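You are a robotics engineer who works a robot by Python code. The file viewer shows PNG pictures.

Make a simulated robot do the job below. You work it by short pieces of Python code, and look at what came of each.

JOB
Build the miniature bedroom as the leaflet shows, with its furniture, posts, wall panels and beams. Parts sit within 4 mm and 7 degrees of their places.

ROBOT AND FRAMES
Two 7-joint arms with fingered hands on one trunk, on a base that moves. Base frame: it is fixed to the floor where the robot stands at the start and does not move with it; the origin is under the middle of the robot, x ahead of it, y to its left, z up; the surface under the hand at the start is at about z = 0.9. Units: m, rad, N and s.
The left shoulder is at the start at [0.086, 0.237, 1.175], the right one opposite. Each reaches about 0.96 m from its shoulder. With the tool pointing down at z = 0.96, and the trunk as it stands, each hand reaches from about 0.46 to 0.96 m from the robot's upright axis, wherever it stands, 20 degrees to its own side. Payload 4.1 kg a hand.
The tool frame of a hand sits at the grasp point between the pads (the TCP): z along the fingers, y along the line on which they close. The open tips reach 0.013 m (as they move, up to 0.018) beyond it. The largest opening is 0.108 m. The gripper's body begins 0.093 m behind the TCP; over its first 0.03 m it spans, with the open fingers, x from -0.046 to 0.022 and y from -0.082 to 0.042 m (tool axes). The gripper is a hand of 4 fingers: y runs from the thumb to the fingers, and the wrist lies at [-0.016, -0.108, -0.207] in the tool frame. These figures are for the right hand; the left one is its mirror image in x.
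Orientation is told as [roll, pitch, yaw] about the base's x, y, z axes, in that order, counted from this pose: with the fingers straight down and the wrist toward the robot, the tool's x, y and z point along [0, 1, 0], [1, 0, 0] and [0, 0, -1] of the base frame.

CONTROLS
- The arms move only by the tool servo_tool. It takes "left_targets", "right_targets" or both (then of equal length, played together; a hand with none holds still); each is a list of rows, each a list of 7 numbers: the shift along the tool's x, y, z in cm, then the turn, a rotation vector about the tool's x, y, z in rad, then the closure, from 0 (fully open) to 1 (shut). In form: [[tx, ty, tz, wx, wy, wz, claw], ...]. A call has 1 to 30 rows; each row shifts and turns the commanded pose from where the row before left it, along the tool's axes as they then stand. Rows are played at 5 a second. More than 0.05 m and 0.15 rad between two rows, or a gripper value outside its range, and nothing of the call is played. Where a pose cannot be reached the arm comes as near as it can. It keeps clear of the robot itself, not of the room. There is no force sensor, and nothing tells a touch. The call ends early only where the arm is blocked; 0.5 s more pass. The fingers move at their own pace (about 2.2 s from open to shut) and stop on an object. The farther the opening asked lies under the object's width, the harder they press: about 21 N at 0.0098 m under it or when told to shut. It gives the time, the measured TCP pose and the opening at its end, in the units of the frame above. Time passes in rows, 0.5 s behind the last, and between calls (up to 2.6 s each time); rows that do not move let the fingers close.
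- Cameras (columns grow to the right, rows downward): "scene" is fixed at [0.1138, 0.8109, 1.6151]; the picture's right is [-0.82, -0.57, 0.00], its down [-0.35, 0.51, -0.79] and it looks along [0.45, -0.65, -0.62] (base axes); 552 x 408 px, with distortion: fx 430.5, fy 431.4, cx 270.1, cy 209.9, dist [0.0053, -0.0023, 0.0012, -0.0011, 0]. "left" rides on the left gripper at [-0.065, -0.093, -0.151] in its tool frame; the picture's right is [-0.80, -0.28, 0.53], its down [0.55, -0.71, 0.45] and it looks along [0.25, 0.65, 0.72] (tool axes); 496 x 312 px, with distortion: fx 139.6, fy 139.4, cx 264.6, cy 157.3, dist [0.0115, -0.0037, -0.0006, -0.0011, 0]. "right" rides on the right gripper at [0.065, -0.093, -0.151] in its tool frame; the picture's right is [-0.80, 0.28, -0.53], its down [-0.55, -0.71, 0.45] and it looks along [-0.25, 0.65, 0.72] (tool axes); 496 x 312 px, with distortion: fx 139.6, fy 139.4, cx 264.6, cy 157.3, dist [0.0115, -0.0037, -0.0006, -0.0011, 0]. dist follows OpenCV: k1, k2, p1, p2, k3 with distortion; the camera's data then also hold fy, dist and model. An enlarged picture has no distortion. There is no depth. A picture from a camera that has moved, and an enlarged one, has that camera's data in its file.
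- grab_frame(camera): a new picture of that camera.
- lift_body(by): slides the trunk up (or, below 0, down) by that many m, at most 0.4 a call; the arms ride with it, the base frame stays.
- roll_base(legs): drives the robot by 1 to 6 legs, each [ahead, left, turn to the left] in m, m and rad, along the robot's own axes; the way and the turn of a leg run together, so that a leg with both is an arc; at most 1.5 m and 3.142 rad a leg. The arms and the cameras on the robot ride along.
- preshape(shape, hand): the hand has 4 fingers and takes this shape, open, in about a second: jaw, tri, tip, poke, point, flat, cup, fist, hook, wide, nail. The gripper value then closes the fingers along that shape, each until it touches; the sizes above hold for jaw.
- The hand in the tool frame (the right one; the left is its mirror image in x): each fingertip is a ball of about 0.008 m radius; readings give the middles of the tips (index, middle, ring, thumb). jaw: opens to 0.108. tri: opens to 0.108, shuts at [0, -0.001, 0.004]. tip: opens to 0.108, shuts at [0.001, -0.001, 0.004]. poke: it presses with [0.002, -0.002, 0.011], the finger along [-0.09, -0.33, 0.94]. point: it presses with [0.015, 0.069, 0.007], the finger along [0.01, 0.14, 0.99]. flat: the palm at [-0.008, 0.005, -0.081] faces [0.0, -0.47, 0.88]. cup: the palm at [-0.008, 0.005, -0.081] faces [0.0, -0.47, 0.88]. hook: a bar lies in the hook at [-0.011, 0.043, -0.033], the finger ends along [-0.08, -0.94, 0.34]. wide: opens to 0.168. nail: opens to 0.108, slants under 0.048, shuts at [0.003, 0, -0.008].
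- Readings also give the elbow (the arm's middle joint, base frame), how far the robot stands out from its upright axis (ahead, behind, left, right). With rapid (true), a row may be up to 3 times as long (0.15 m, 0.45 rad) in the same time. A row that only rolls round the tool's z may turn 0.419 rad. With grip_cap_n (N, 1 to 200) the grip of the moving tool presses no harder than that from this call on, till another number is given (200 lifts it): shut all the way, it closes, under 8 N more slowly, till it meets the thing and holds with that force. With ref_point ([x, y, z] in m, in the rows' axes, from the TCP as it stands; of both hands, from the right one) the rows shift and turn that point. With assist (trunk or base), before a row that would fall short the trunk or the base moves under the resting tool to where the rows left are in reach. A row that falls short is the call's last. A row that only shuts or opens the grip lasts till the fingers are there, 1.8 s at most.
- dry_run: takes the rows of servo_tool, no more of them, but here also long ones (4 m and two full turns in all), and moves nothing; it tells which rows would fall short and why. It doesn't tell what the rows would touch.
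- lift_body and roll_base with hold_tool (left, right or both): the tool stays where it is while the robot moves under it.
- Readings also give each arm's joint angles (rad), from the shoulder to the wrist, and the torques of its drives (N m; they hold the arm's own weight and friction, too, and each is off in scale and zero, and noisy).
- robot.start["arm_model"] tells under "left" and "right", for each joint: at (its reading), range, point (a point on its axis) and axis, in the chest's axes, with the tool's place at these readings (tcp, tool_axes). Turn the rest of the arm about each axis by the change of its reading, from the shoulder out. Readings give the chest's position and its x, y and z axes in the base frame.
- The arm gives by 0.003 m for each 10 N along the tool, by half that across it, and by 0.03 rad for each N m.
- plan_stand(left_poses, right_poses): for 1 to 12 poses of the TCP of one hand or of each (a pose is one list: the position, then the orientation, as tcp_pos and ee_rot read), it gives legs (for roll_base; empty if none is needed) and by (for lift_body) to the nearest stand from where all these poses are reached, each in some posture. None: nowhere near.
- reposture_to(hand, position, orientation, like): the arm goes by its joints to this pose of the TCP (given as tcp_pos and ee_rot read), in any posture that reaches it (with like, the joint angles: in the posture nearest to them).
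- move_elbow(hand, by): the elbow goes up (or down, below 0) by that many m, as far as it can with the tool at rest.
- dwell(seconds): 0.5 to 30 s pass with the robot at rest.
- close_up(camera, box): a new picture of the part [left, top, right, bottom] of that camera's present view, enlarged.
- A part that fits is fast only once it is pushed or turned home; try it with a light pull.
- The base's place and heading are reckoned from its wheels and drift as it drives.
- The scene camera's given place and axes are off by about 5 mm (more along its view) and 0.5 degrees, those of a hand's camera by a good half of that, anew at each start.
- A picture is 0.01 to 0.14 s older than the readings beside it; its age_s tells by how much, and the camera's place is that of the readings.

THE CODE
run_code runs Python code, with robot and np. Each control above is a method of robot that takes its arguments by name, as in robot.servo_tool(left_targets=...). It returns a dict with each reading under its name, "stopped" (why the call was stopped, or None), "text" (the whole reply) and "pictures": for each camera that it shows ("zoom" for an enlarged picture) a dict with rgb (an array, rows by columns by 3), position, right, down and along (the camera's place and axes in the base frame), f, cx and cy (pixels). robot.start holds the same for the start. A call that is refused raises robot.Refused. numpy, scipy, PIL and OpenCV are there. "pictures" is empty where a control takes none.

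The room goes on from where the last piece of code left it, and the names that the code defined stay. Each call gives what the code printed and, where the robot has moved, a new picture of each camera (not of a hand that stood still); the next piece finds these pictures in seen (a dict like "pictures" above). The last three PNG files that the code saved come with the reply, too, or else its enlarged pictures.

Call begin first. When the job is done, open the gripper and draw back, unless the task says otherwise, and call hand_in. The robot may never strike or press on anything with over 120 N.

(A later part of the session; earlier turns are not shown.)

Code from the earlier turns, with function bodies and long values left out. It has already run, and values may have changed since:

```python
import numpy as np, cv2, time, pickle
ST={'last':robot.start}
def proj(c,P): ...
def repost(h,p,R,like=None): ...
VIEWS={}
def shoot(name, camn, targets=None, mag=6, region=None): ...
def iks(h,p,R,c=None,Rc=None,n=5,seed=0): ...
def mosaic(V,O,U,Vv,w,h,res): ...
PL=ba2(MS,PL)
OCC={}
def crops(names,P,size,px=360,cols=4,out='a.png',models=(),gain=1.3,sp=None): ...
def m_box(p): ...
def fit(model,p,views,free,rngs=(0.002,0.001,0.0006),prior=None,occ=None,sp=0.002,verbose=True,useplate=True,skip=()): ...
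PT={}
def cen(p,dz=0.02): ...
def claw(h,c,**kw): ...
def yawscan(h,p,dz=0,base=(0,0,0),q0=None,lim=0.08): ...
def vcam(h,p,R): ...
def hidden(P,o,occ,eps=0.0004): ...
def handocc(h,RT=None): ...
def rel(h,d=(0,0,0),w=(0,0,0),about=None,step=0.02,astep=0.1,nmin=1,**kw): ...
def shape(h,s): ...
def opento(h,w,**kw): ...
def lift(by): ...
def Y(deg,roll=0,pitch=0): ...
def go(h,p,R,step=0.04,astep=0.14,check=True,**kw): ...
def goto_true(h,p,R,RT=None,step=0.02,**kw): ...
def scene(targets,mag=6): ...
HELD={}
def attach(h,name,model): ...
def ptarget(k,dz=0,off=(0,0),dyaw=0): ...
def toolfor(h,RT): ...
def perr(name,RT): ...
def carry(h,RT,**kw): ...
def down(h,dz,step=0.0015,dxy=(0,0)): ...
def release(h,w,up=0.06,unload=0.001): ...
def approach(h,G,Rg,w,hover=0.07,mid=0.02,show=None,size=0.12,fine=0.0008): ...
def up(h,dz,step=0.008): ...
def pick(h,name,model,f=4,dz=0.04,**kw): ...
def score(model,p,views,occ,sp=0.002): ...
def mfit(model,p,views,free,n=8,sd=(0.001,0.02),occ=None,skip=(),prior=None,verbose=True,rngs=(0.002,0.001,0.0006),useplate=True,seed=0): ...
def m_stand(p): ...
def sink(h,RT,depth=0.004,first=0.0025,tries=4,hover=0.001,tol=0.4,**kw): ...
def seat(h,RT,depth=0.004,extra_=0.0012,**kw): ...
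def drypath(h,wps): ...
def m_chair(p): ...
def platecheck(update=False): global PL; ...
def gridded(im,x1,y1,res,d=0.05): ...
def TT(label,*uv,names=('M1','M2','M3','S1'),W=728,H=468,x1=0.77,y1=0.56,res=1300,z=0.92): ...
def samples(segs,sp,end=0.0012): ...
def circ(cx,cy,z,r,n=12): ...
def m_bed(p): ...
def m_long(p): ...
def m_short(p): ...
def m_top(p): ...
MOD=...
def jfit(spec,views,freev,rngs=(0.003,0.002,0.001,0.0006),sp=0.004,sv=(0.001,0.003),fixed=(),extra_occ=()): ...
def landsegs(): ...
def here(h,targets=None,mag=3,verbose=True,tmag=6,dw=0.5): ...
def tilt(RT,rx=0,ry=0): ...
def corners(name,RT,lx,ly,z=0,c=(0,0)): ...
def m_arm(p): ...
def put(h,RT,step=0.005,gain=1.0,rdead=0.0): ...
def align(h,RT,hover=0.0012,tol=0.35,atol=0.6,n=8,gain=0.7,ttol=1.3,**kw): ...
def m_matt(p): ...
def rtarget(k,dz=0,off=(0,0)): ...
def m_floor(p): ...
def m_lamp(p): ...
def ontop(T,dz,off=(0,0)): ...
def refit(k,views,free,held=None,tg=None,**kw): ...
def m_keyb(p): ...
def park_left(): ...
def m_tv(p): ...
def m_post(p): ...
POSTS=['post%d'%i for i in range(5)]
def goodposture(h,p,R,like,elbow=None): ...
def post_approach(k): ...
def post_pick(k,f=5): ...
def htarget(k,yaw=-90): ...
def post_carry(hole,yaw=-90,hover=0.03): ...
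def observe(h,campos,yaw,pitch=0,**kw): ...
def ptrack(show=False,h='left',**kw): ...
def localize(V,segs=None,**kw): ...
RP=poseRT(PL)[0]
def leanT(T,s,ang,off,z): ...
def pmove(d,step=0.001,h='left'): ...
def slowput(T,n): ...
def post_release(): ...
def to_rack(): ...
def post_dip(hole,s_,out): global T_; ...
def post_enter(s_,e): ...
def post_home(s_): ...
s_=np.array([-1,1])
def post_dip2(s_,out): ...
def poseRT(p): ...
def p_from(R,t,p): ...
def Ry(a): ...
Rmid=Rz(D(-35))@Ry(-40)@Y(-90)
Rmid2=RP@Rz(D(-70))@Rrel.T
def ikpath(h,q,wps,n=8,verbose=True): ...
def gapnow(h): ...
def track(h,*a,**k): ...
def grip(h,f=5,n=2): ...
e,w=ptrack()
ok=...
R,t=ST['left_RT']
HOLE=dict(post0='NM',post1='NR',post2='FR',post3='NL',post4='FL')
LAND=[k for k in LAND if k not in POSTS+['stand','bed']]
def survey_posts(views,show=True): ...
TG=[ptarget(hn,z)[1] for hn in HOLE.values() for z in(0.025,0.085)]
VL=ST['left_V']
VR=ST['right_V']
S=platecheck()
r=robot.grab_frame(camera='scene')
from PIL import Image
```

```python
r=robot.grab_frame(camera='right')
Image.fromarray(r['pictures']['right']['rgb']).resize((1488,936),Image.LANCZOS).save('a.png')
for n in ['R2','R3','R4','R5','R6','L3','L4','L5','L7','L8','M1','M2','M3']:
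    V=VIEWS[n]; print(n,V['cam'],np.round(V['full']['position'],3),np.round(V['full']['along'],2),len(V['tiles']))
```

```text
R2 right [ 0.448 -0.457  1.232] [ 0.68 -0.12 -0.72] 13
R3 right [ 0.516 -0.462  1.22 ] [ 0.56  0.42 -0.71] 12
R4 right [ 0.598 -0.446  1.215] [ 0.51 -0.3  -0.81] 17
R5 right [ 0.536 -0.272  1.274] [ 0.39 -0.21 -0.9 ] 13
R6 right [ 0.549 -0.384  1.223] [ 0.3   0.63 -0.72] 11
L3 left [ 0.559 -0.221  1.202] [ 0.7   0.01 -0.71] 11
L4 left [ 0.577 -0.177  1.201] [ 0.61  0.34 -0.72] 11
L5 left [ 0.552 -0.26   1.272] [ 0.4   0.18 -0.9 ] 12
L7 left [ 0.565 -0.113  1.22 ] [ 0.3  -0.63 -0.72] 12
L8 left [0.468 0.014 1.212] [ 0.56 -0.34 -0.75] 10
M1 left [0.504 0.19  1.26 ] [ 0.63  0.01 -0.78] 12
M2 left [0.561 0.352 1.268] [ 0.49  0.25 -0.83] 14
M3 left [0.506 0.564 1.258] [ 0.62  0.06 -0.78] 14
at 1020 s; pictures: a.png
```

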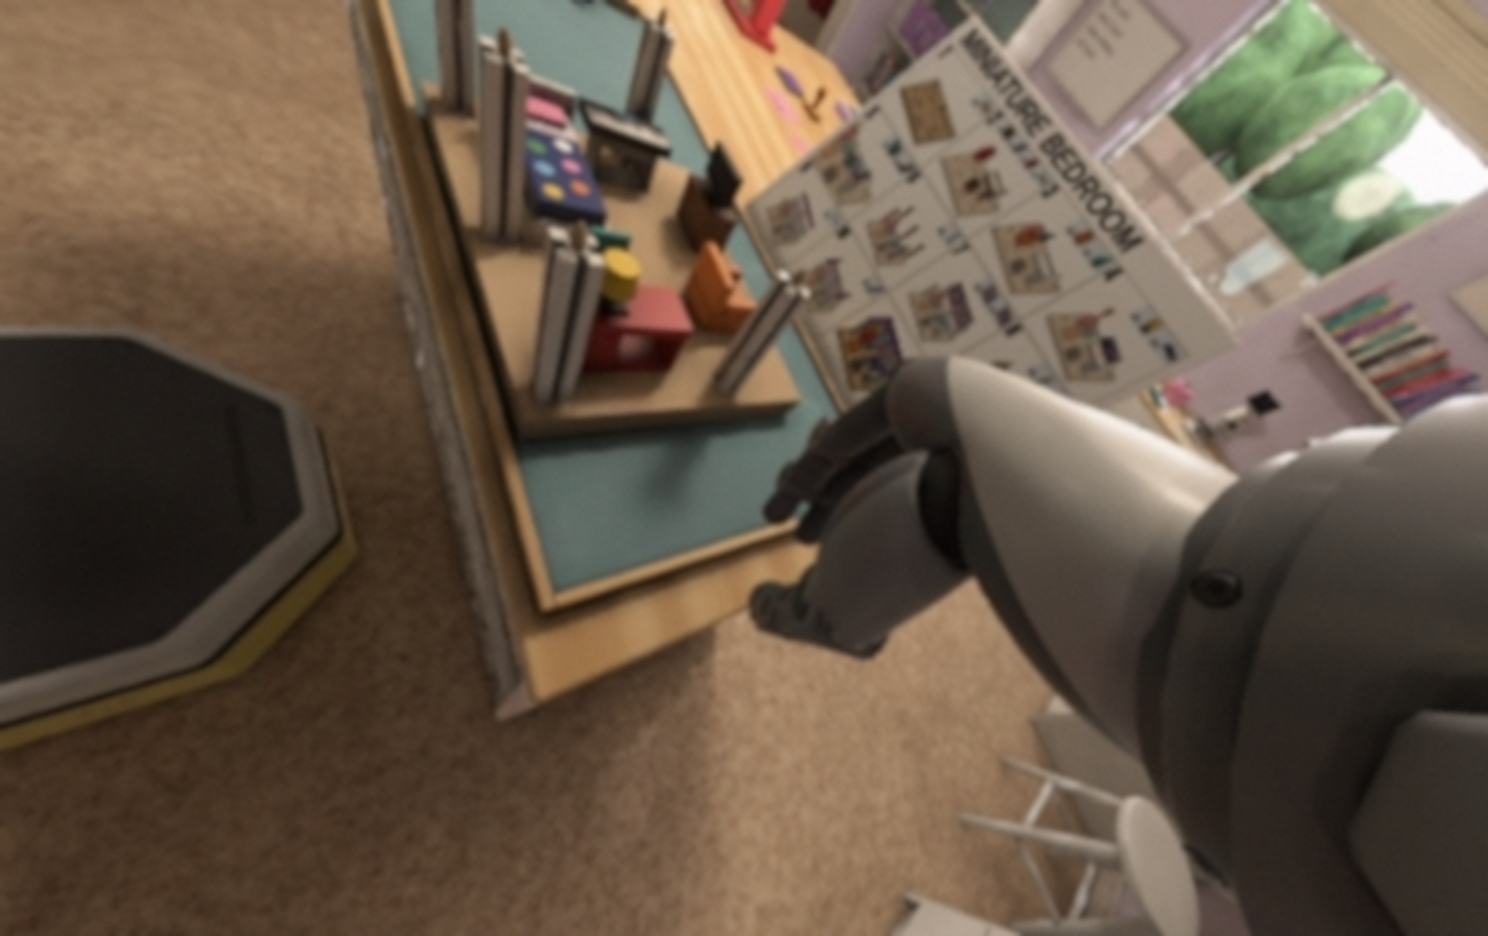

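```python
for a,b in [('l2a.png','a.png'),('l2b.png','b.png'),('l2c.png','c.png')]:
    im=Image.open(a); print(a,im.size); im.save(b)
```

```text
l2a.png (992, 624)
l2b.png (992, 624)
l2c.png (992, 624)
at 1020 s; pictures: a.png, b.png, c.png
```

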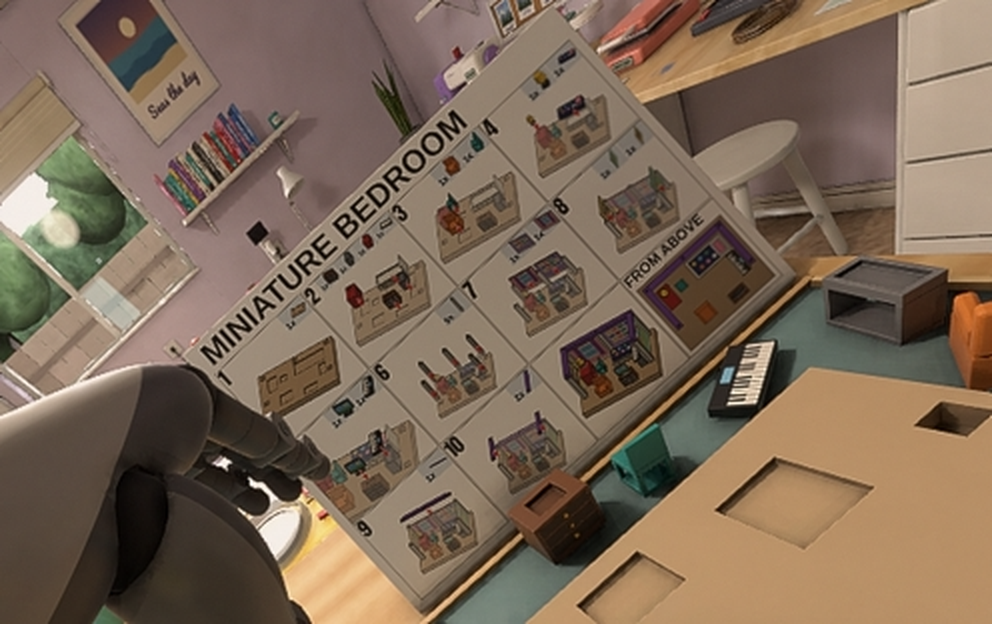

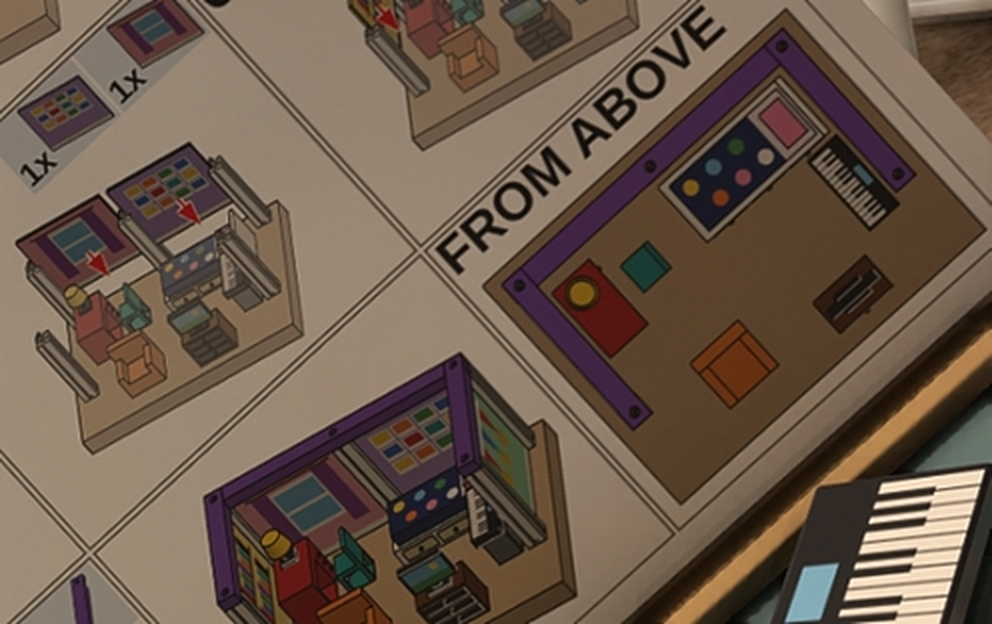

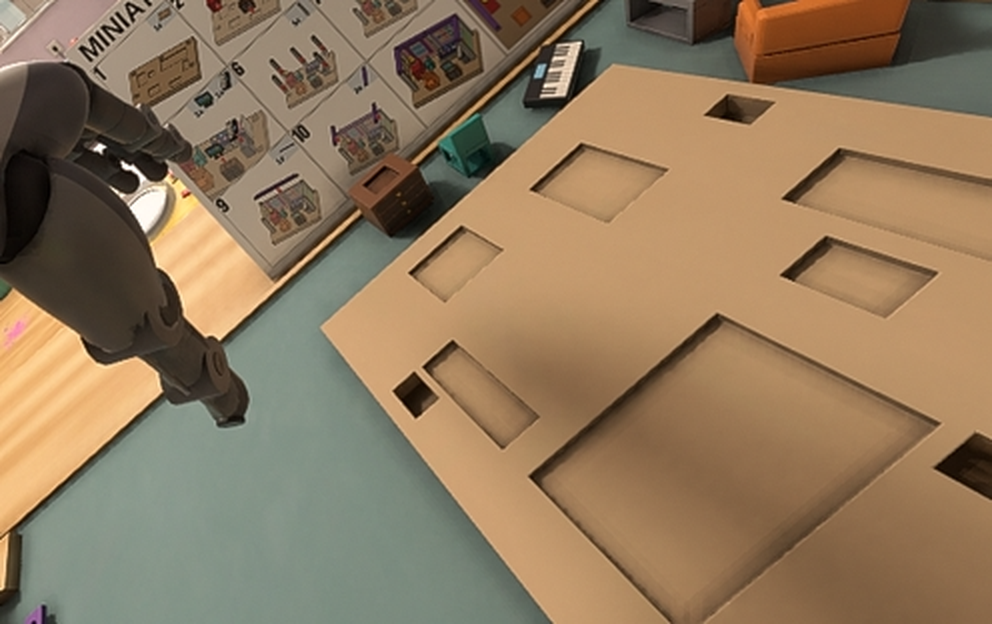

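```python
L=[(n,V['cam'],np.round(V['full']['position'],3).tolist(),np.round(V['full']['along'],2).tolist(),len(V['tiles'])) for n,V in VIEWS.items() if V['full']['position'][0]>0.64]
for l in L: print(l)
print(len(L))
```

```text
('v88', 'right', [0.694, -0.097, 1.175], [-0.28, -0.64, -0.72], 7)
('v90', 'right', [0.696, -0.099, 1.127], [-0.29, -0.64, -0.71], 7)
('v92', 'right', [0.697, -0.097, 1.121], [-0.3, -0.65, -0.7], 7)
('v94', 'right', [0.693, -0.096, 1.123], [-0.28, -0.65, -0.71], 7)
('v96', 'right', [0.694, -0.1, 1.126], [-0.28, -0.64, -0.72], 7)
('v98', 'right', [0.695, -0.101, 1.125], [-0.29, -0.63, -0.72], 7)
('v100', 'right', [0.694, -0.1, 1.124], [-0.28, -0.64, -0.72], 7)
('v102', 'right', [0.694, -0.099, 1.122], [-0.28, -0.64, -0.72], 7)
('v104', 'right', [0.692, -0.1, 1.119], [-0.28, -0.64, -0.72], 7)
('v240', 'right', [0.649, -0.483, 1.151], [0.06, 0.69, -0.72], 3)
('v241', 'right', [0.651, -0.486, 1.097], [0.05, 0.69, -0.72], 4)
('v242', 'right', [0.651, -0.484, 1.08], [0.05, 0.69, -0.72], 5)
('v244', 'right', [0.647, -0.485, 1.076], [0.05, 0.7, -0.72], 4)
('v245', 'right', [0.647, -0.485, 1.073], [0.05, 0.69, -0.72], 4)
('v246', 'right', [0.648, -0.483, 1.112], [0.05, 0.69, -0.72], 6)
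('v276', 'right', [0.721, -0.262, 1.197], [-0.66, 0.29, -0.69], 6)
('v278', 'right', [0.72, -0.258, 1.169], [-0.66, 0.27, -0.7], 5)
('v280', 'right', [0.721, -0.257, 1.156], [-0.67, 0.27, -0.69], 5)
('v282', 'right', [0.718, -0.258, 1.155], [-0.66, 0.27, -0.7], 5)
('v284', 'right', [0.718, -0.258, 1.156], [-0.65, 0.27, -0.71], 5)
('v286', 'right', [0.718, -0.259, 1.155], [-0.65, 0.27, -0.71], 5)
('v288', 'right', [0.719, -0.258, 1.156], [-0.65, 0.27, -0.71], 5)
('v290', 'right', [0.719, -0.257, 1.152], [-0.65, 0.27, -0.71], 5)
('v292', 'right', [0.719, -0.257, 1.152], [-0.65, 0.27, -0.71], 5)
('v294', 'right', [0.718, -0.257, 1.152], [-0.65, 0.27, -0.71], 5)
('v462', 'left', [0.653, 0.232, 1.154], [0.15, -0.66, -0.73], 9)
('v463', 'left', [0.652, 0.228, 1.102], [0.15, -0.66, -0.74], 13)
('v464', 'left', [0.653, 0.229, 1.076], [0.15, -0.66, -0.73], 12)
('v466', 'left', [0.654, 0.228, 1.092], [0.15, -0.66, -0.74], 14)
('v467', 'left', [0.654, 0.228, 1.092], [0.15, -0.66, -0.74], 14)
('v469', 'left', [0.686, 0.058, 1.034], [-0.7, -0.69, 0.18], 8)
('v471', 'left', [0.686, 0.059, 1.034], [-0.7, -0.69, 0.18], 7)
('v473', 'left', [0.682, 0.054, 0.995], [-0.7, -0.68, 0.21], 8)
('v475', 'left', [0.682, 0.05, 0.971], [-0.71, -0.67, 0.21], 6)
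('v477', 'left', [0.685, 0.045, 0.969], [-0.72, -0.66, 0.21], 8)
('v479', 'left', [0.684, 0.045, 0.963], [-0.72, -0.66, 0.21], 8)
('v481', 'left', [0.683, 0.048, 0.962], [-0.71, -0.67, 0.2], 8)
('v483', 'left', [0.683, 0.048, 0.962], [-0.71, -0.67, 0.2], 8)
('v485', 'left', [0.683, 0.048, 0.962], [-0.71, -0.67, 0.2], 8)
('v486', 'left', [0.683, 0.047, 0.961], [-0.71, -0.67, 0.21], 8)
('v487', 'left', [0.687, 0.048, 0.964], [-0.71, -0.68, 0.2], 8)
('v488', 'left', [0.692, 0.043, 0.967], [-0.72, -0.67, 0.19], 8)
('v489', 'left', [0.691, 0.045, 0.967], [-0.71, -0.69, 0.17], 8)
('v490', 'left', [0.692, 0.044, 0.965], [-0.71, -0.68, 0.15], 7)
('v491', 'left', [0.692, 0.044, 0.965], [-0.71, -0.68, 0.15], 7)
45
at 1020 s; pictures: none, as the robot has not moved
```

```python
ims=[]
for n in ['v240','v246','v276','v280']:
    V=VIEWS[n]; c=V['full']; ims.append(Image.fromarray(c['rgb']))
W=Image.new('RGB',(992,624))
for i,im in enumerate(ims): W.paste(im,((i%2)*496,(i//2)*312))
W.resize((1488,936),Image.LANCZOS).save('a.png')
crops(['M1','M2','M3','S1'],[0.63,0.39,0.97],0.34,700,2,out='b.png');
```

```text
at 1020 s; pictures: a.png, b.png
```

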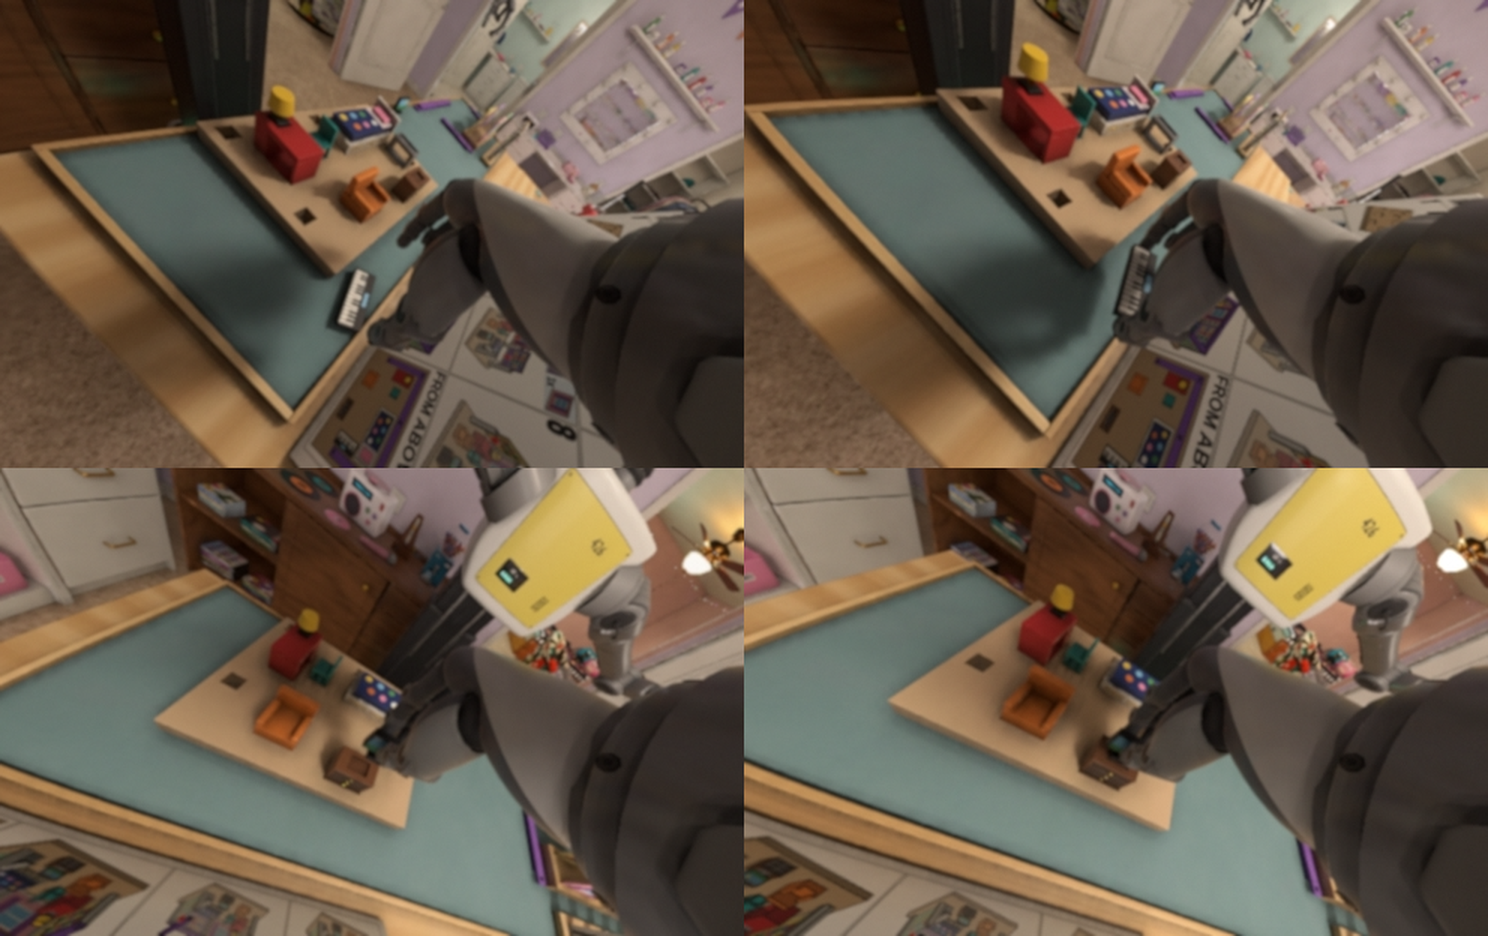

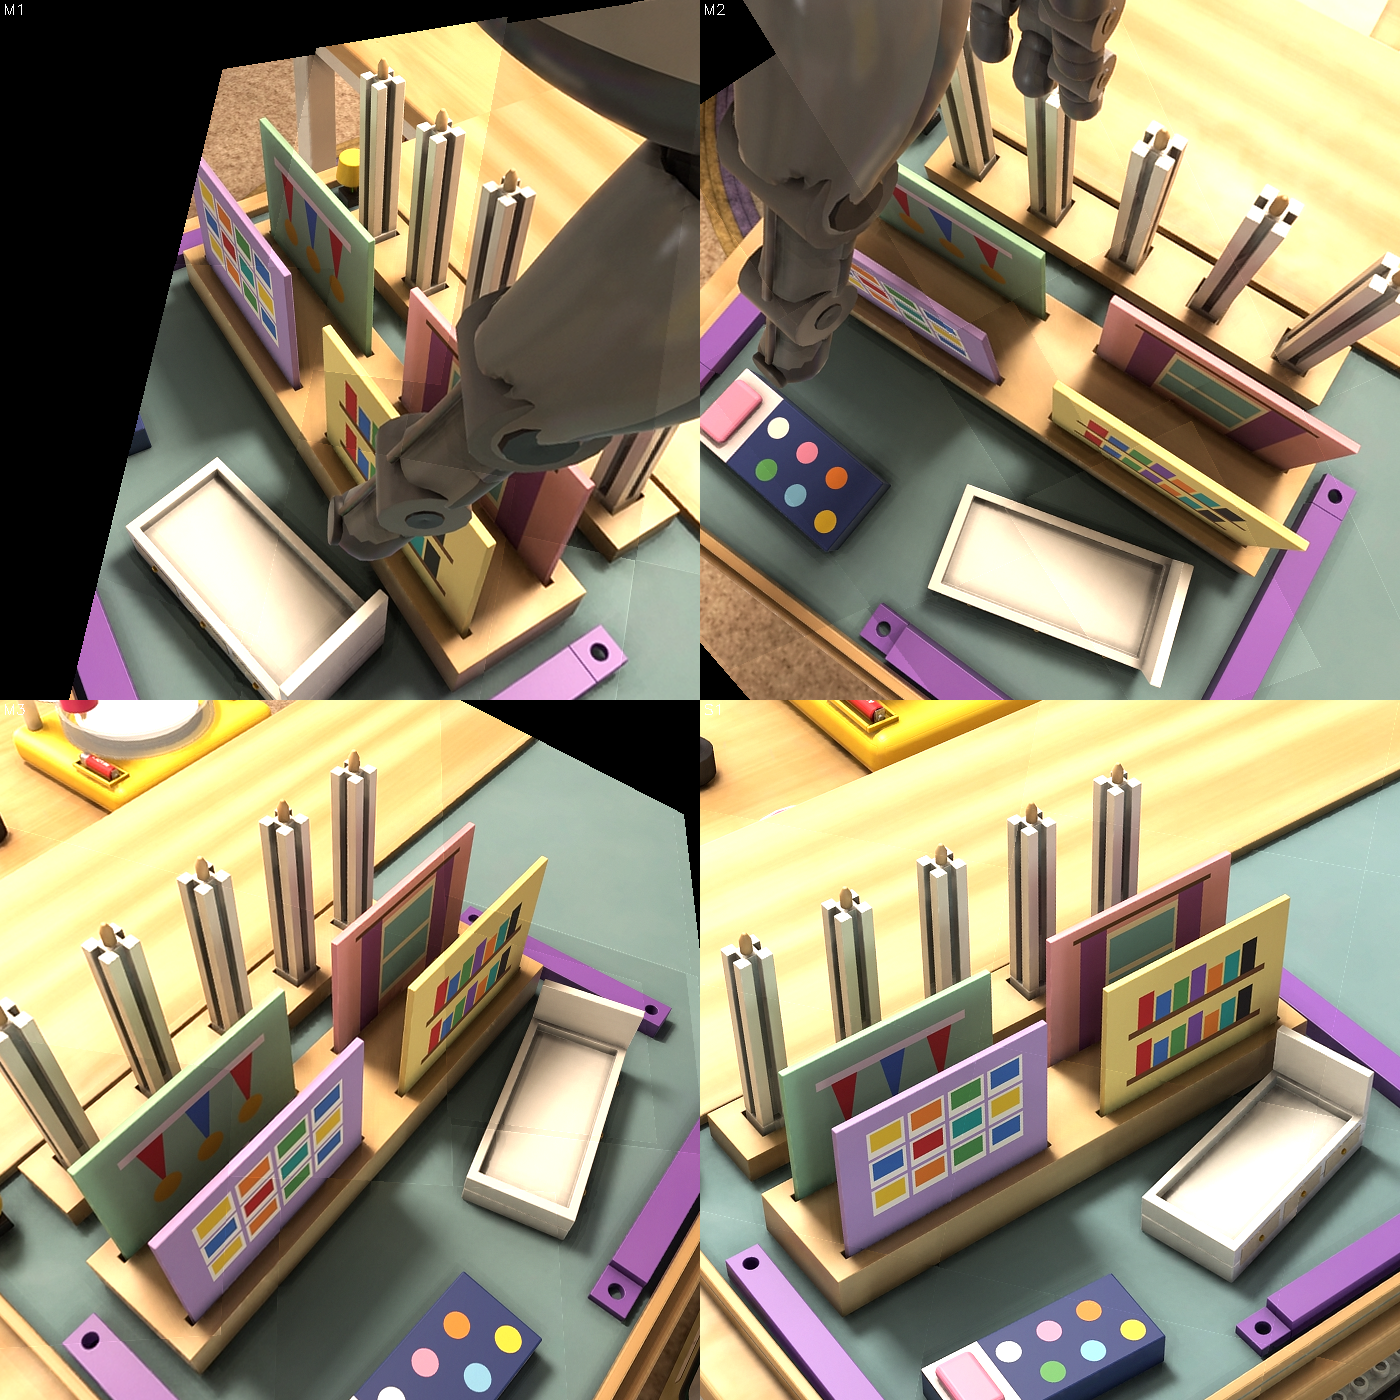

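```python
Rpl,tpl=poseRT(PL)
W={'pink':(-0.09,-0.0625),'purple':(-0.09,0.0625),'yellow':(-0.0275,-0.125),'green':(-0.0275,0.125)}
for k,(a,b) in W.items():
    c=tpl+Rpl@[a,b,0]; print(k,c)
    for yaw in ([-2,-182] if k in('pink','purple') else [-92,88]):
        for z in (1.025,1.16):
            o=iks('left',[c[0],c[1],z],Y(yaw),n=6)
            print('   ',yaw,z,[(round(x[0],2),np.round(x[1],1).tolist()) for x in o[:2]])
for k in W:
    c=[PT[k]['x'],PT[k]['y']]; print('rack',k)
    for yaw in (-2,-182):
        for z in (1.005,1.15):
            o=iks('left',[c[0],c[1],z],Y(yaw),n=6)
            print('   ',yaw,z,[(round(x[0],2),np.round(x[1],1).tolist()) for x in o[:2]])
```

```text
pink [ 0.4524 -0.2901  0.9314]
    -2 1.025 [(0.37, [1.9, -0.0, -1.6, 1.7, 1.2, -1.5, 2.2]), (0.34, [2.0, -0.1, -1.6, 1.3, -1.8, 1.3, -1.3])]
    -2 1.16 [(0.5, [2.2, 0.1, -1.5, 1.7, 1.5, -1.4, 2.1]), (0.47, [2.2, 0.1, -1.5, 1.3, -1.6, 1.4, -1.5])]
    -182 1.025 [(0.1, [1.8, -0.3, -1.2, 0.6, 2.1, -1.8, -1.8]), (0.02, [1.8, -0.4, -2.1, 0.2, -0.2, 1.8, 0.8])]
    -182 1.16 [(0.04, [2.0, -0.3, -1.0, 0.5, 2.2, -2.0, -1.8])]
purple [ 0.4569 -0.1651  0.9314]
    -2 1.025 [(0.63, [2.0, 0.2, -1.6, 1.8, -1.9, 1.3, -1.1]), (0.39, [1.8, 0.3, -1.6, 2.1, 1.1, -1.5, 2.3])]
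    -2 1.16 [(0.65, [2.2, 0.4, -1.5, 1.7, -1.6, 1.4, -1.3]), (0.39, [2.1, 0.4, -1.5, 2.1, 1.4, -1.4, 2.2])]
    -182 1.025 [(0.42, [1.7, 0.1, -1.6, 1.0, -0.7, 1.6, 1.1]), (0.37, [1.6, 0.2, -1.3, 1.4, 2.2, -1.6, -1.6])]
    -182 1.16 [(0.32, [2.0, 0.2, -1.7, 1.0, -0.5, 1.7, 1.0]), (0.23, [1.8, 0.2, -1.1, 1.3, 2.4, -1.8, -1.6])]
yellow [ 0.5126 -0.3548  0.9314]
    -92 1.025 [(0.37, [1.5, -0.0, -1.2, 1.3, 1.4, -1.0, -0.0]), (0.32, [1.5, -0.1, -1.1, 0.8, -1.5, 1.0, 2.6])]
    -92 1.16 [(0.42, [1.8, 0.0, -1.1, 1.2, 1.6, -1.1, -0.0]), (0.35, [1.8, -0.0, -1.1, 0.8, -1.3, 1.1, 2.7])]
    88 1.025 []
    88 1.16 []
green [ 0.5216 -0.1049  0.9314]
    -92 1.025 [(0.55, [1.2, 0.5, -1.0, 2.0, 1.4, -1.2, -0.0]), (0.31, [1.2, 0.5, -0.9, 1.5, -1.6, 1.2, 2.7])]
    -92 1.16 [(0.58, [1.5, 0.6, -1.0, 1.9, 1.7, -1.2, 0.0]), (0.32, [1.6, 0.7, -1.3, 1.5, -1.1, 1.0, 2.7])]
    88 1.025 [(0.34, [2.0, 0.1, -2.0, 1.1, -1.1, 1.7, -0.4]), (0.09, [2.3, -0.1, -2.1, 1.5, 2.4, -1.4, 2.9])]
    88 1.16 [(0.24, [2.3, 0.1, -2.0, 1.1, -0.9, 1.8, -0.6]), (0.18, [2.5, 0.1, -2.0, 1.4, 2.5, -1.6, 2.8])]
rack pink
    -2 1.005 [(0.67, [1.3, 1.3, -1.3, 1.7, -1.9, 0.9, -2.3]), (0.46, [0.7, 1.2, -0.8, 2.1, 0.8, -1.3, 1.0])]
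    -2 1.15 [(0.51, [1.4, 1.4, -1.2, 1.7, -1.7, 1.1, -2.5]), (0.44, [1.1, 1.3, -0.8, 2.1, 1.2, -1.3, 1.0])]
    -182 1.005 [(0.12, [1.6, 0.8, -1.7, 1.1, 2.2, -1.9, -2.6]), (0.12, [1.6, 0.8, -2.0, 0.7, -0.9, 1.9, 0.1])]
    -182 1.15 []
rack purple
    -2 1.005 [(0.53, [0.4, 1.3, -0.4, 2.0, 1.0, -1.1, 0.6]), (0.51, [0.6, 1.5, -0.8, 2.0, 1.1, -0.9, 0.8])]
    -2 1.15 [(0.53, [0.7, 1.5, -0.5, 2.0, 1.3, -1.2, 0.6]), (0.52, [0.9, 1.7, -0.8, 2.0, 1.4, -1.1, 0.7])]
    -182 1.005 [(0.12, [1.5, 1.0, -2.0, 0.8, -1.0, 1.9, -0.1]), (0.11, [1.5, 1.0, -1.7, 1.2, 2.1, -1.9, -2.8])]
    -182 1.15 []
rack yellow
    -2 1.005 [(0.64, [1.2, 1.4, -1.2, 1.9, -2.0, 1.0, -2.3]), (0.32, [0.7, 1.2, -0.7, 2.2, 0.8, -1.3, 1.0])]
    -2 1.15 [(0.59, [1.6, 1.5, -1.4, 1.8, -1.7, 1.1, -2.4]), (0.57, [1.3, 1.5, -1.1, 1.8, -1.7, 1.2, -2.4])]
    -182 1.005 [(0.22, [1.6, 0.9, -2.0, 1.0, -0.9, 1.8, 0.2]), (0.2, [1.6, 0.9, -1.6, 1.4, 2.2, -1.8, -2.5])]
    -182 1.15 [(0.04, [1.8, 1.0, -1.8, 1.3, 2.4, -2.0, -2.5]), (0.04, [1.9, 0.9, -2.1, 1.0, -0.8, 2.0, 0.2])]
rack green
    -2 1.005 [(0.67, [0.5, 1.3, -0.5, 1.8, 1.0, -1.1, 0.6]), (0.65, [0.7, 1.4, -0.8, 1.9, 1.1, -0.9, 0.7])]
    -2 1.15 [(0.67, [0.9, 1.4, -0.6, 1.8, 1.3, -1.2, 0.6]), (0.65, [1.4, 1.6, -1.3, 1.9, 1.4, -1.0, 0.7])]
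    -182 1.005 [(0.02, [1.5, 0.9, -1.7, 0.8, 2.0, -2.0, -3.0])]
    -182 1.15 []
at 1020 s; pictures: none, as the robot has not moved
```

```python
go('left',[0.48,0.66,1.16],Y(20))
repost('left',[0.62,0.52,1.16],Y(0),goodposture('left',[0.62,0.52,1.16],Y(0),[1.2,1.6,-1.0,1.9,1.4,-1.0,0.6]))
for P,yw in [([0.80,0.45,1.08],-120),([0.78,0.45,1.08],-120),([0.78,0.40,1.06],-110),([0.80,0.42,1.06],-100)]:
    print(P,yw,drypath('left',[([0.72,0.48,1.12],Y(-60)),(P,Y(yw))]))
```

```text
left at [0.4822 0.66   1.1619] err mm [2.2 0.  1.9] rot err [-0.0013  0.0006  0.0069] w 0.036 t 1021.7
   q [-0.265, 1.489, 0.609, 1.922, 1.272, -1.384, 0.576]
repost None [0.618  0.5204 1.1599] [1.152, 1.726, -1.049, 1.888, 1.491, -0.991, 0.559] [0.1713, 0.5977, 1.3458] 1024.5
[0.8, 0.45, 1.08] -120 left hand would fall short: row 20, 21, 22, 23, 24, 25, 26, 27, 28, 29, 30 (row 20: the arm is stretched; short by 0.008 m and 0.07 rad; no clear posture reaches the last pose from here; it does with the base 0.2 m ahead and 0.0 to the left; with assist the robot looks for a place from which the rows are in reach)
[0.78, 0.45, 1.08] -120 left hand would fall short: row 20, 21, 22, 23, 24, 25, 26, 27, 28, 29, 30 (row 20: the arm is stretched; short by 0.004 m and 0.052 rad; no clear posture reaches the last pose from here; it does with the base 0.2 m ahead and 0.0 to the left; with assist the robot looks for a place from which the rows are in reach)
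[0.78, 0.4, 1.06] -110 left hand would fall short: row 22, 23, 24, 25, 26, 27, 28, 29, 30 (row 22: the arm is stretched; short by 0.007 m and 0.052 rad; no clear posture reaches the last pose from here; it does with the base 0.2 m ahead and 0.0 to the left; it does with the tool turned by [0.227, -0.471, 0.0] rad about the base axes; with assist the robot looks for a place from which the rows are in reach)
[0.8, 0.42, 1.06] -100 left hand would fall short: row 21, 22, 23, 24, 25, 26, 27, 28, 29, 30 (row 21: the arm is stretched; short by 0.003 m and 0.017 rad; no clear posture reaches the last pose from here; it does with the base 0.2 m ahead and 0.0 to the left; with assist the robot looks for a place from which the rows are in reach)
at 1025 s; pictures: scene, left
```

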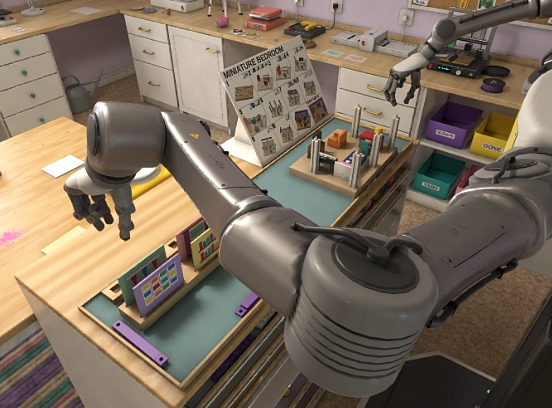

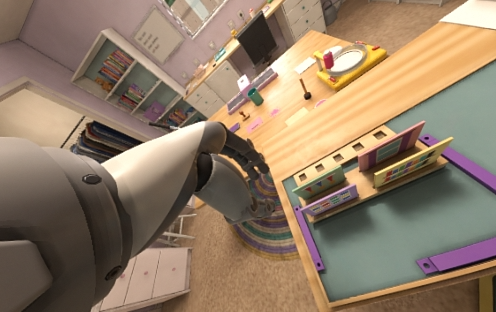

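```python
for P in ([0.84,0.38,1.08],[0.80,0.36,1.08],[0.78,0.30,1.07],[0.86,0.42,1.08]):
  for yw in (-30,-60,-80):
    c=vcam('left',np.array(P),Y(yw)); uv=[proj(c,[PT[k]['x'],PT[k]['y'],0.985])[0].round().tolist() for k in W]
    print(P,yw,c['position'].round(2),uv,drypath('left',[(P,Y(yw))])[:40])
```

```text
[0.84, 0.38, 1.08] -30 [0.73 0.37 1.23] [[491.0, 255.0], [507.0, 524.0], [599.0, 308.0], [412.0, 410.0]] every row is in reach
[0.84, 0.38, 1.08] -60 [0.74 0.43 1.23] [[437.0, 157.0], [612.0, 354.0], [497.0, 154.0], [496.0, 317.0]] left hand would fall short: row 28, 29, 
[0.84, 0.38, 1.08] -80 [0.76 0.46 1.23] [[391.0, 126.0], [562.0, 220.0], [426.0, 112.0], [488.0, 230.0]] left hand would fall short: row 25, 26, 
[0.8, 0.36, 1.08] -30 [0.69 0.35 1.23] [[421.0, 242.0], [407.0, 445.0], [490.0, 281.0], [350.0, 368.0]] every row is in reach
[0.8, 0.36, 1.08] -60 [0.7  0.41 1.23] [[399.0, 173.0], [521.0, 360.0], [449.0, 173.0], [433.0, 325.0]] every row is in reach
[0.8, 0.36, 1.08] -80 [0.72 0.44 1.23] [[371.0, 146.0], [521.0, 256.0], [404.0, 134.0], [453.0, 261.0]] left hand would fall short: row 29, 30 (
[0.78, 0.3, 1.07] -30 [0.67 0.29 1.22] [[375.0, 276.0], [344.0, 493.0], [433.0, 324.0], [300.0, 406.0]] every row is in reach
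[0.78, 0.3, 1.07] -60 [0.68 0.35 1.22] [[391.0, 218.0], [539.0, 502.0], [448.0, 224.0], [429.0, 428.0]] every row is in reach
[0.78, 0.3, 1.07] -80 [0.7  0.38 1.22] [[381.0, 182.0], [606.0, 380.0], [422.0, 171.0], [500.0, 367.0]] every row is in reach
[0.86, 0.42, 1.08] -30 [0.75 0.41 1.23] [[550.0, 232.0], [599.0, 521.0], [688.0, 282.0], [470.0, 398.0]] every row is in reach
[0.86, 0.42, 1.08] -60 [0.76 0.47 1.23] [[448.0, 129.0], [621.0, 287.0], [507.0, 121.0], [509.0, 265.0]] left hand would fall short: row 25, 26, 
[0.86, 0.42, 1.08] -80 [0.78 0.5  1.23] [[389.0, 105.0], [537.0, 171.0], [421.0, 90.0], [474.0, 185.0]] left hand would fall short: row 22, 23,
at 1025 s; pictures: scene
```

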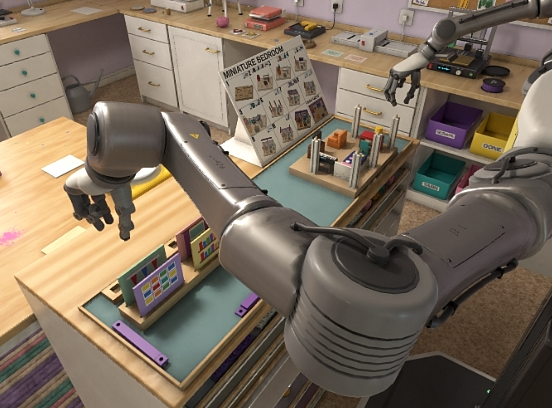

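```python
cands=[]
for x in (0.78,0.80,0.82,0.84):
  for y in (0.44,0.48,0.52,0.56):
    for yw in (-30,-40,-50,-60,-70):
      for z in (1.0,1.04):
        P=np.array([x,y,z]); c=vcam('left',P,Y(yw)); uv=np.array([proj(c,[PT[k]['x'],PT[k]['y'],0.985])[0] for k in W])
        if uv[:,0].max()<475 and uv[:,1].max()<290 and uv[:,1].min()>15: cands.append((c['position'][0],P,yw))
cands.sort(key=lambda a:-a[0])
for cx,P,yw in cands[:25]:
    d=drypath('left',[(P+[0,0,0.08],Y(yw)),(P,Y(yw))]); print(round(cx,3),P,yw,d[:30])
    if d.startswith('every'): break
```

```text
0.747 [0.84 0.56 1.04] -70 left hand would fall short: ro
0.727 [0.82 0.52 1.  ] -70 left hand would fall short: ro
0.727 [0.82 0.52 1.04] -70 left hand would fall short: ro
0.727 [0.82 0.56 1.  ] -70 left hand would fall short: ro
0.727 [0.82 0.56 1.04] -70 left hand would fall short: ro
0.717 [0.82 0.56 1.04] -60 left hand would fall short: ro
0.707 [0.8  0.48 1.  ] -70 left hand would fall short: ro
0.707 [0.8  0.48 1.04] -70 left hand would fall short: ro
0.707 [0.8  0.52 1.  ] -70 left hand would fall short: ro
0.707 [0.8  0.52 1.04] -70 left hand would fall short: ro
0.707 [0.8  0.56 1.  ] -70 left hand would fall short: ro
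0.707 [0.8  0.56 1.04] -70 left hand would fall short: ro
0.697 [0.8  0.48 1.04] -60 left hand would fall short: ro
0.697 [0.8  0.52 1.  ] -60 left hand would fall short: ro
0.697 [0.8  0.52 1.04] -60 left hand would fall short: ro
0.697 [0.8  0.56 1.  ] -60 left hand would fall short: ro
0.697 [0.8  0.56 1.04] -60 left hand would fall short: ro
0.69 [0.8  0.56 1.04] -50 left hand would fall short: ro
0.687 [0.78 0.44 1.  ] -70 left hand would fall short: ro
0.687 [0.78 0.44 1.04] -70 left hand would fall short: ro
0.687 [0.78 0.48 1.  ] -70 left hand would fall short: ro
0.687 [0.78 0.48 1.04] -70 left hand would fall short: ro
0.687 [0.78 0.52 1.  ] -70 left hand would fall short: ro
0.687 [0.78 0.52 1.04] -70 left hand would fall short: ro
0.687 [0.78 0.56 1.  ] -70 left hand would fall short: ro
at 1025 s; pictures: scene
```

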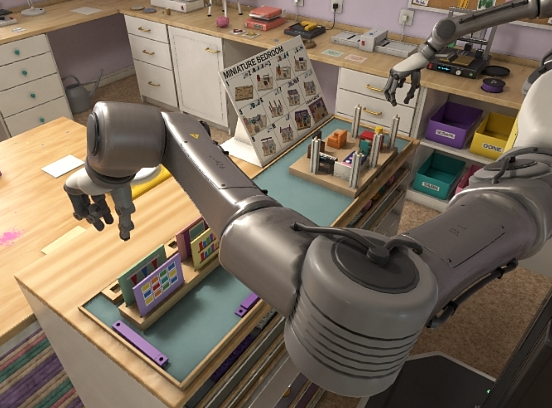

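```python
go('left',[0.74,0.42,1.13],Y(-30)); go('left',[0.80,0.36,1.08],Y(-60))
tg=[[PT[k]['x'],PT[k]['y'],0.98] for k in ('pink','yellow')]
here('left',tg,tmag=5); V=ST['left_V']
def face(V,k,side,res=4000,p=None,z0=0.0,h=None):
    p=p or PT[k]; R,t=poseRT(p); h=h or p['h']
    O=t+R@[side*p['lx']/2,-side*0.065,h+0.005]
    return mosaic(V,O,R@[0,side,0],R@[0,0,-1],0.13,h+0.01,res)
im=np.vstack([np.hstack([face(V,'pink',1),face(V,'yellow',1)]),np.hstack([face(VIEWS['S1'],'pink',-1),face(VIEWS['S1'],'yellow',-1)])])
Image.fromarray(np.clip(im*1.4,0,255).astype(np.uint8)).save('a.png')
```

```text
left at [0.7438 0.4196 1.1329] err mm [ 3.8 -0.4  2.9] rot err [-0.0072 -0.0085  0.0016] w 0.036 t 1026.7
   q [1.258, 1.293, -1.011, 1.456, 1.696, -1.059, -0.086]
left at [0.802  0.358  1.0756] err mm [ 2.  -2.  -4.4] rot err [ 0.0012  0.0019 -0.0018] w 0.036 t 1028.0
   q [1.328, 0.913, -0.925, 0.88, 1.868, -1.325, -0.855]
loc v495 inl 784 / 924 med 0.089 dv [-0.2176  0.0854 -0.298  -2.1075 -0.2175 -2.5811]
true [0.8002 0.3592 1.075 ] rpy deg [ -0.2763   0.1917 -60.0475] read-true [ 1.448  -1.0241  0.5213]
at 1028 s; pictures: scene, left, a.png
```

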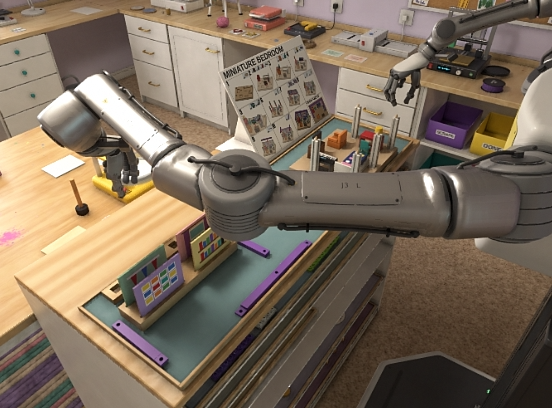

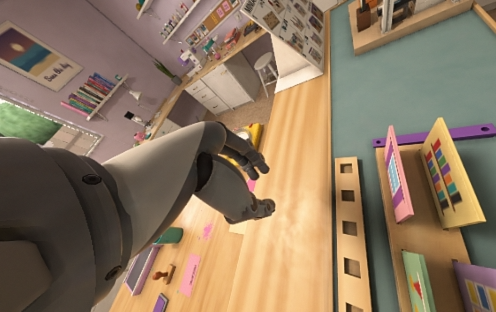

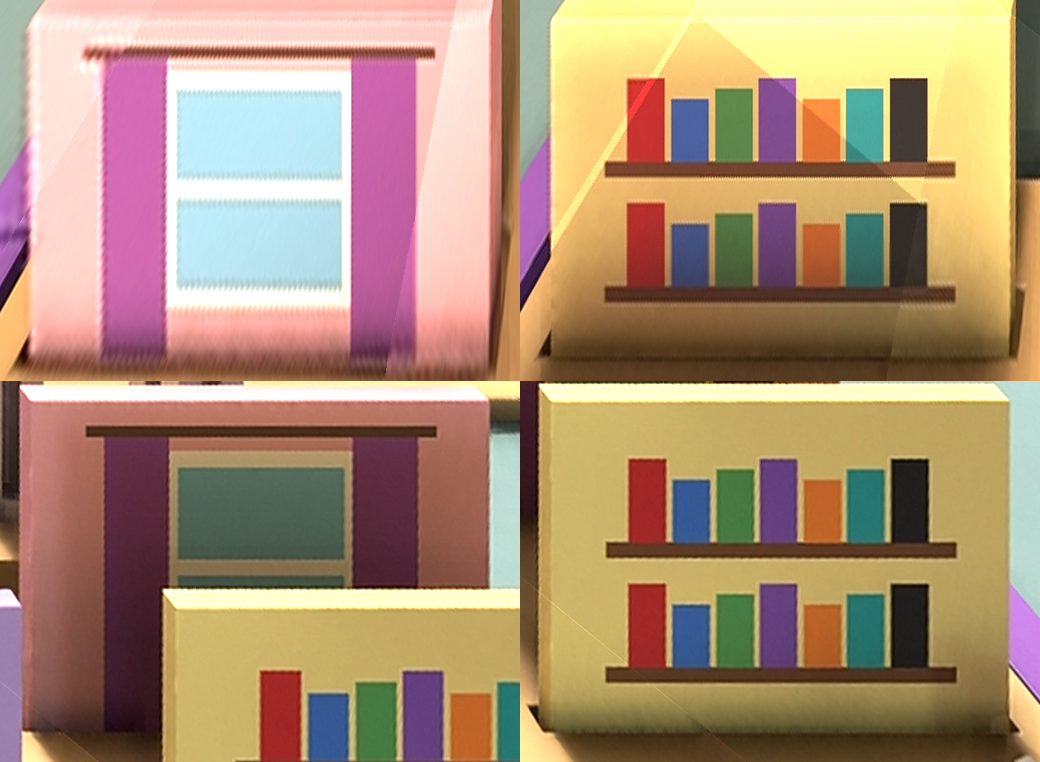

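```python
go('left',[0.72,0.43,1.12],Y(-30))
HP=0.104
def panelG(k,depth=0.012):
    p=PT[k]; R,t=poseRT(p); Rg=Y(np.degrees(p['yaw']))
    return t+R@[0.0008,0,p['h']-depth+0.0036],Rg
G,Rg=panelG('purple'); print(G)
approach('left',G,Rg,0.018,hover=0.07,mid=0.025,show=[MOD['purple'](PT['purple'])],size=0.16)
print(np.round(np.array(ST['last']['left_fingertips'])*1000,1))
```

```text
left at [0.7169 0.4317 1.1234] err mm [-3.1  1.7  3.4] rot err [-0.0009  0.0005 -0.0014] w 0.036 t 1030.3
   q [1.22, 1.37, -1.018, 1.553, 1.716, -1.031, -0.072]
[0.6129 0.4671 1.0069]
left at [0.6144 0.4677 1.0768] err mm [ 1.4719  0.5594 -0.0923] rot err [ 0.005  -0.0002 -0.0001] w 0.036 t 1031.6
   q [0.997, 1.681, -1.086, 2.042, 1.237, -0.853, 0.777]
mid err [-1.3602 -0.758  25.8169]
err [ 0.2545  1.4645 -0.1132] [-0.131   0.4116  0.3511]
err [ 0.2774 -0.5267 -0.3133] [-0.2394 -0.2176 -0.1496]
[[ -9.9  15.4   4.4]
 [ 10.5  16.3   3.7]
 [ 27.6  -8.4 -60.2]
 [  1.3 -17.7   4.2]]
at 1038 s; pictures: scene, left, a.png
```

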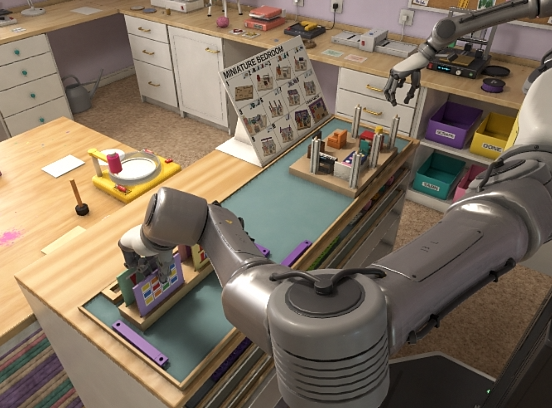

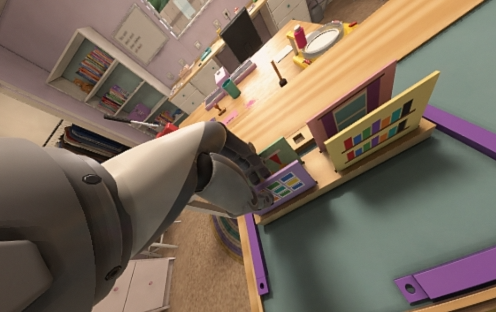

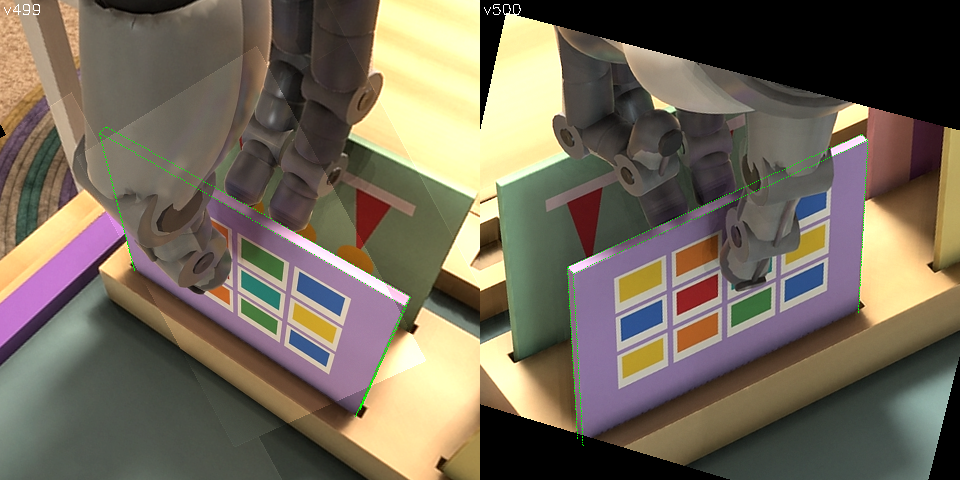

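```python
def topanel(k):
    p=PT[k]; ztop=p['z']+p['h']; p.update(z=ztop-HP,h=HP,lx=0.0038,ly=0.1148); MOD[k]=m_box
    if k in LAND: LAND.remove(k)
PTG=[[0,-0.05,0.01],[0,0.05,0.01],[0,-0.05,0.095],[0,0.05,0.095]]
topanel('purple'); OCC.pop('purple'); attach('left','purple',m_box); HELD['left']['targets']=PTG
print(HELD['left']['t']*1000)
grip('left',8)
up('left',0.009,0.003); up('left',0.031,0.005)
track('left',size=0.16,dz=0.05,free='x y z yaw rx ry h',prior={'h':(HP,0.003)},sd=(0.002,0.03),n=10)
```

```text
[ 0.9286 -1.5174 95.278 ]
grip w 0.0 [[-8.9, 7.8, 3.6], [8.9, 8.3, 4.6], [27.1, -5.0, -70.6], [-1.1, -8.7, 2.5]]
  scores [738, 734, 591, 558, 424, 404, 403, 314, 298, 152]
295:0.12 355:0.04
  x=610.94(0.06) y=467.84(0.04) z=951.49(0.11) yaw=-2.48(0.04) rx=0.27(0.04) ry=1.79(0.08) h=103.60(0.20)
  in-hand t [ 0.9239 -2.3686 94.8165] change [-0.0048 -0.8513 -0.4615]
at 1044 s; pictures: scene, left, a.png
```

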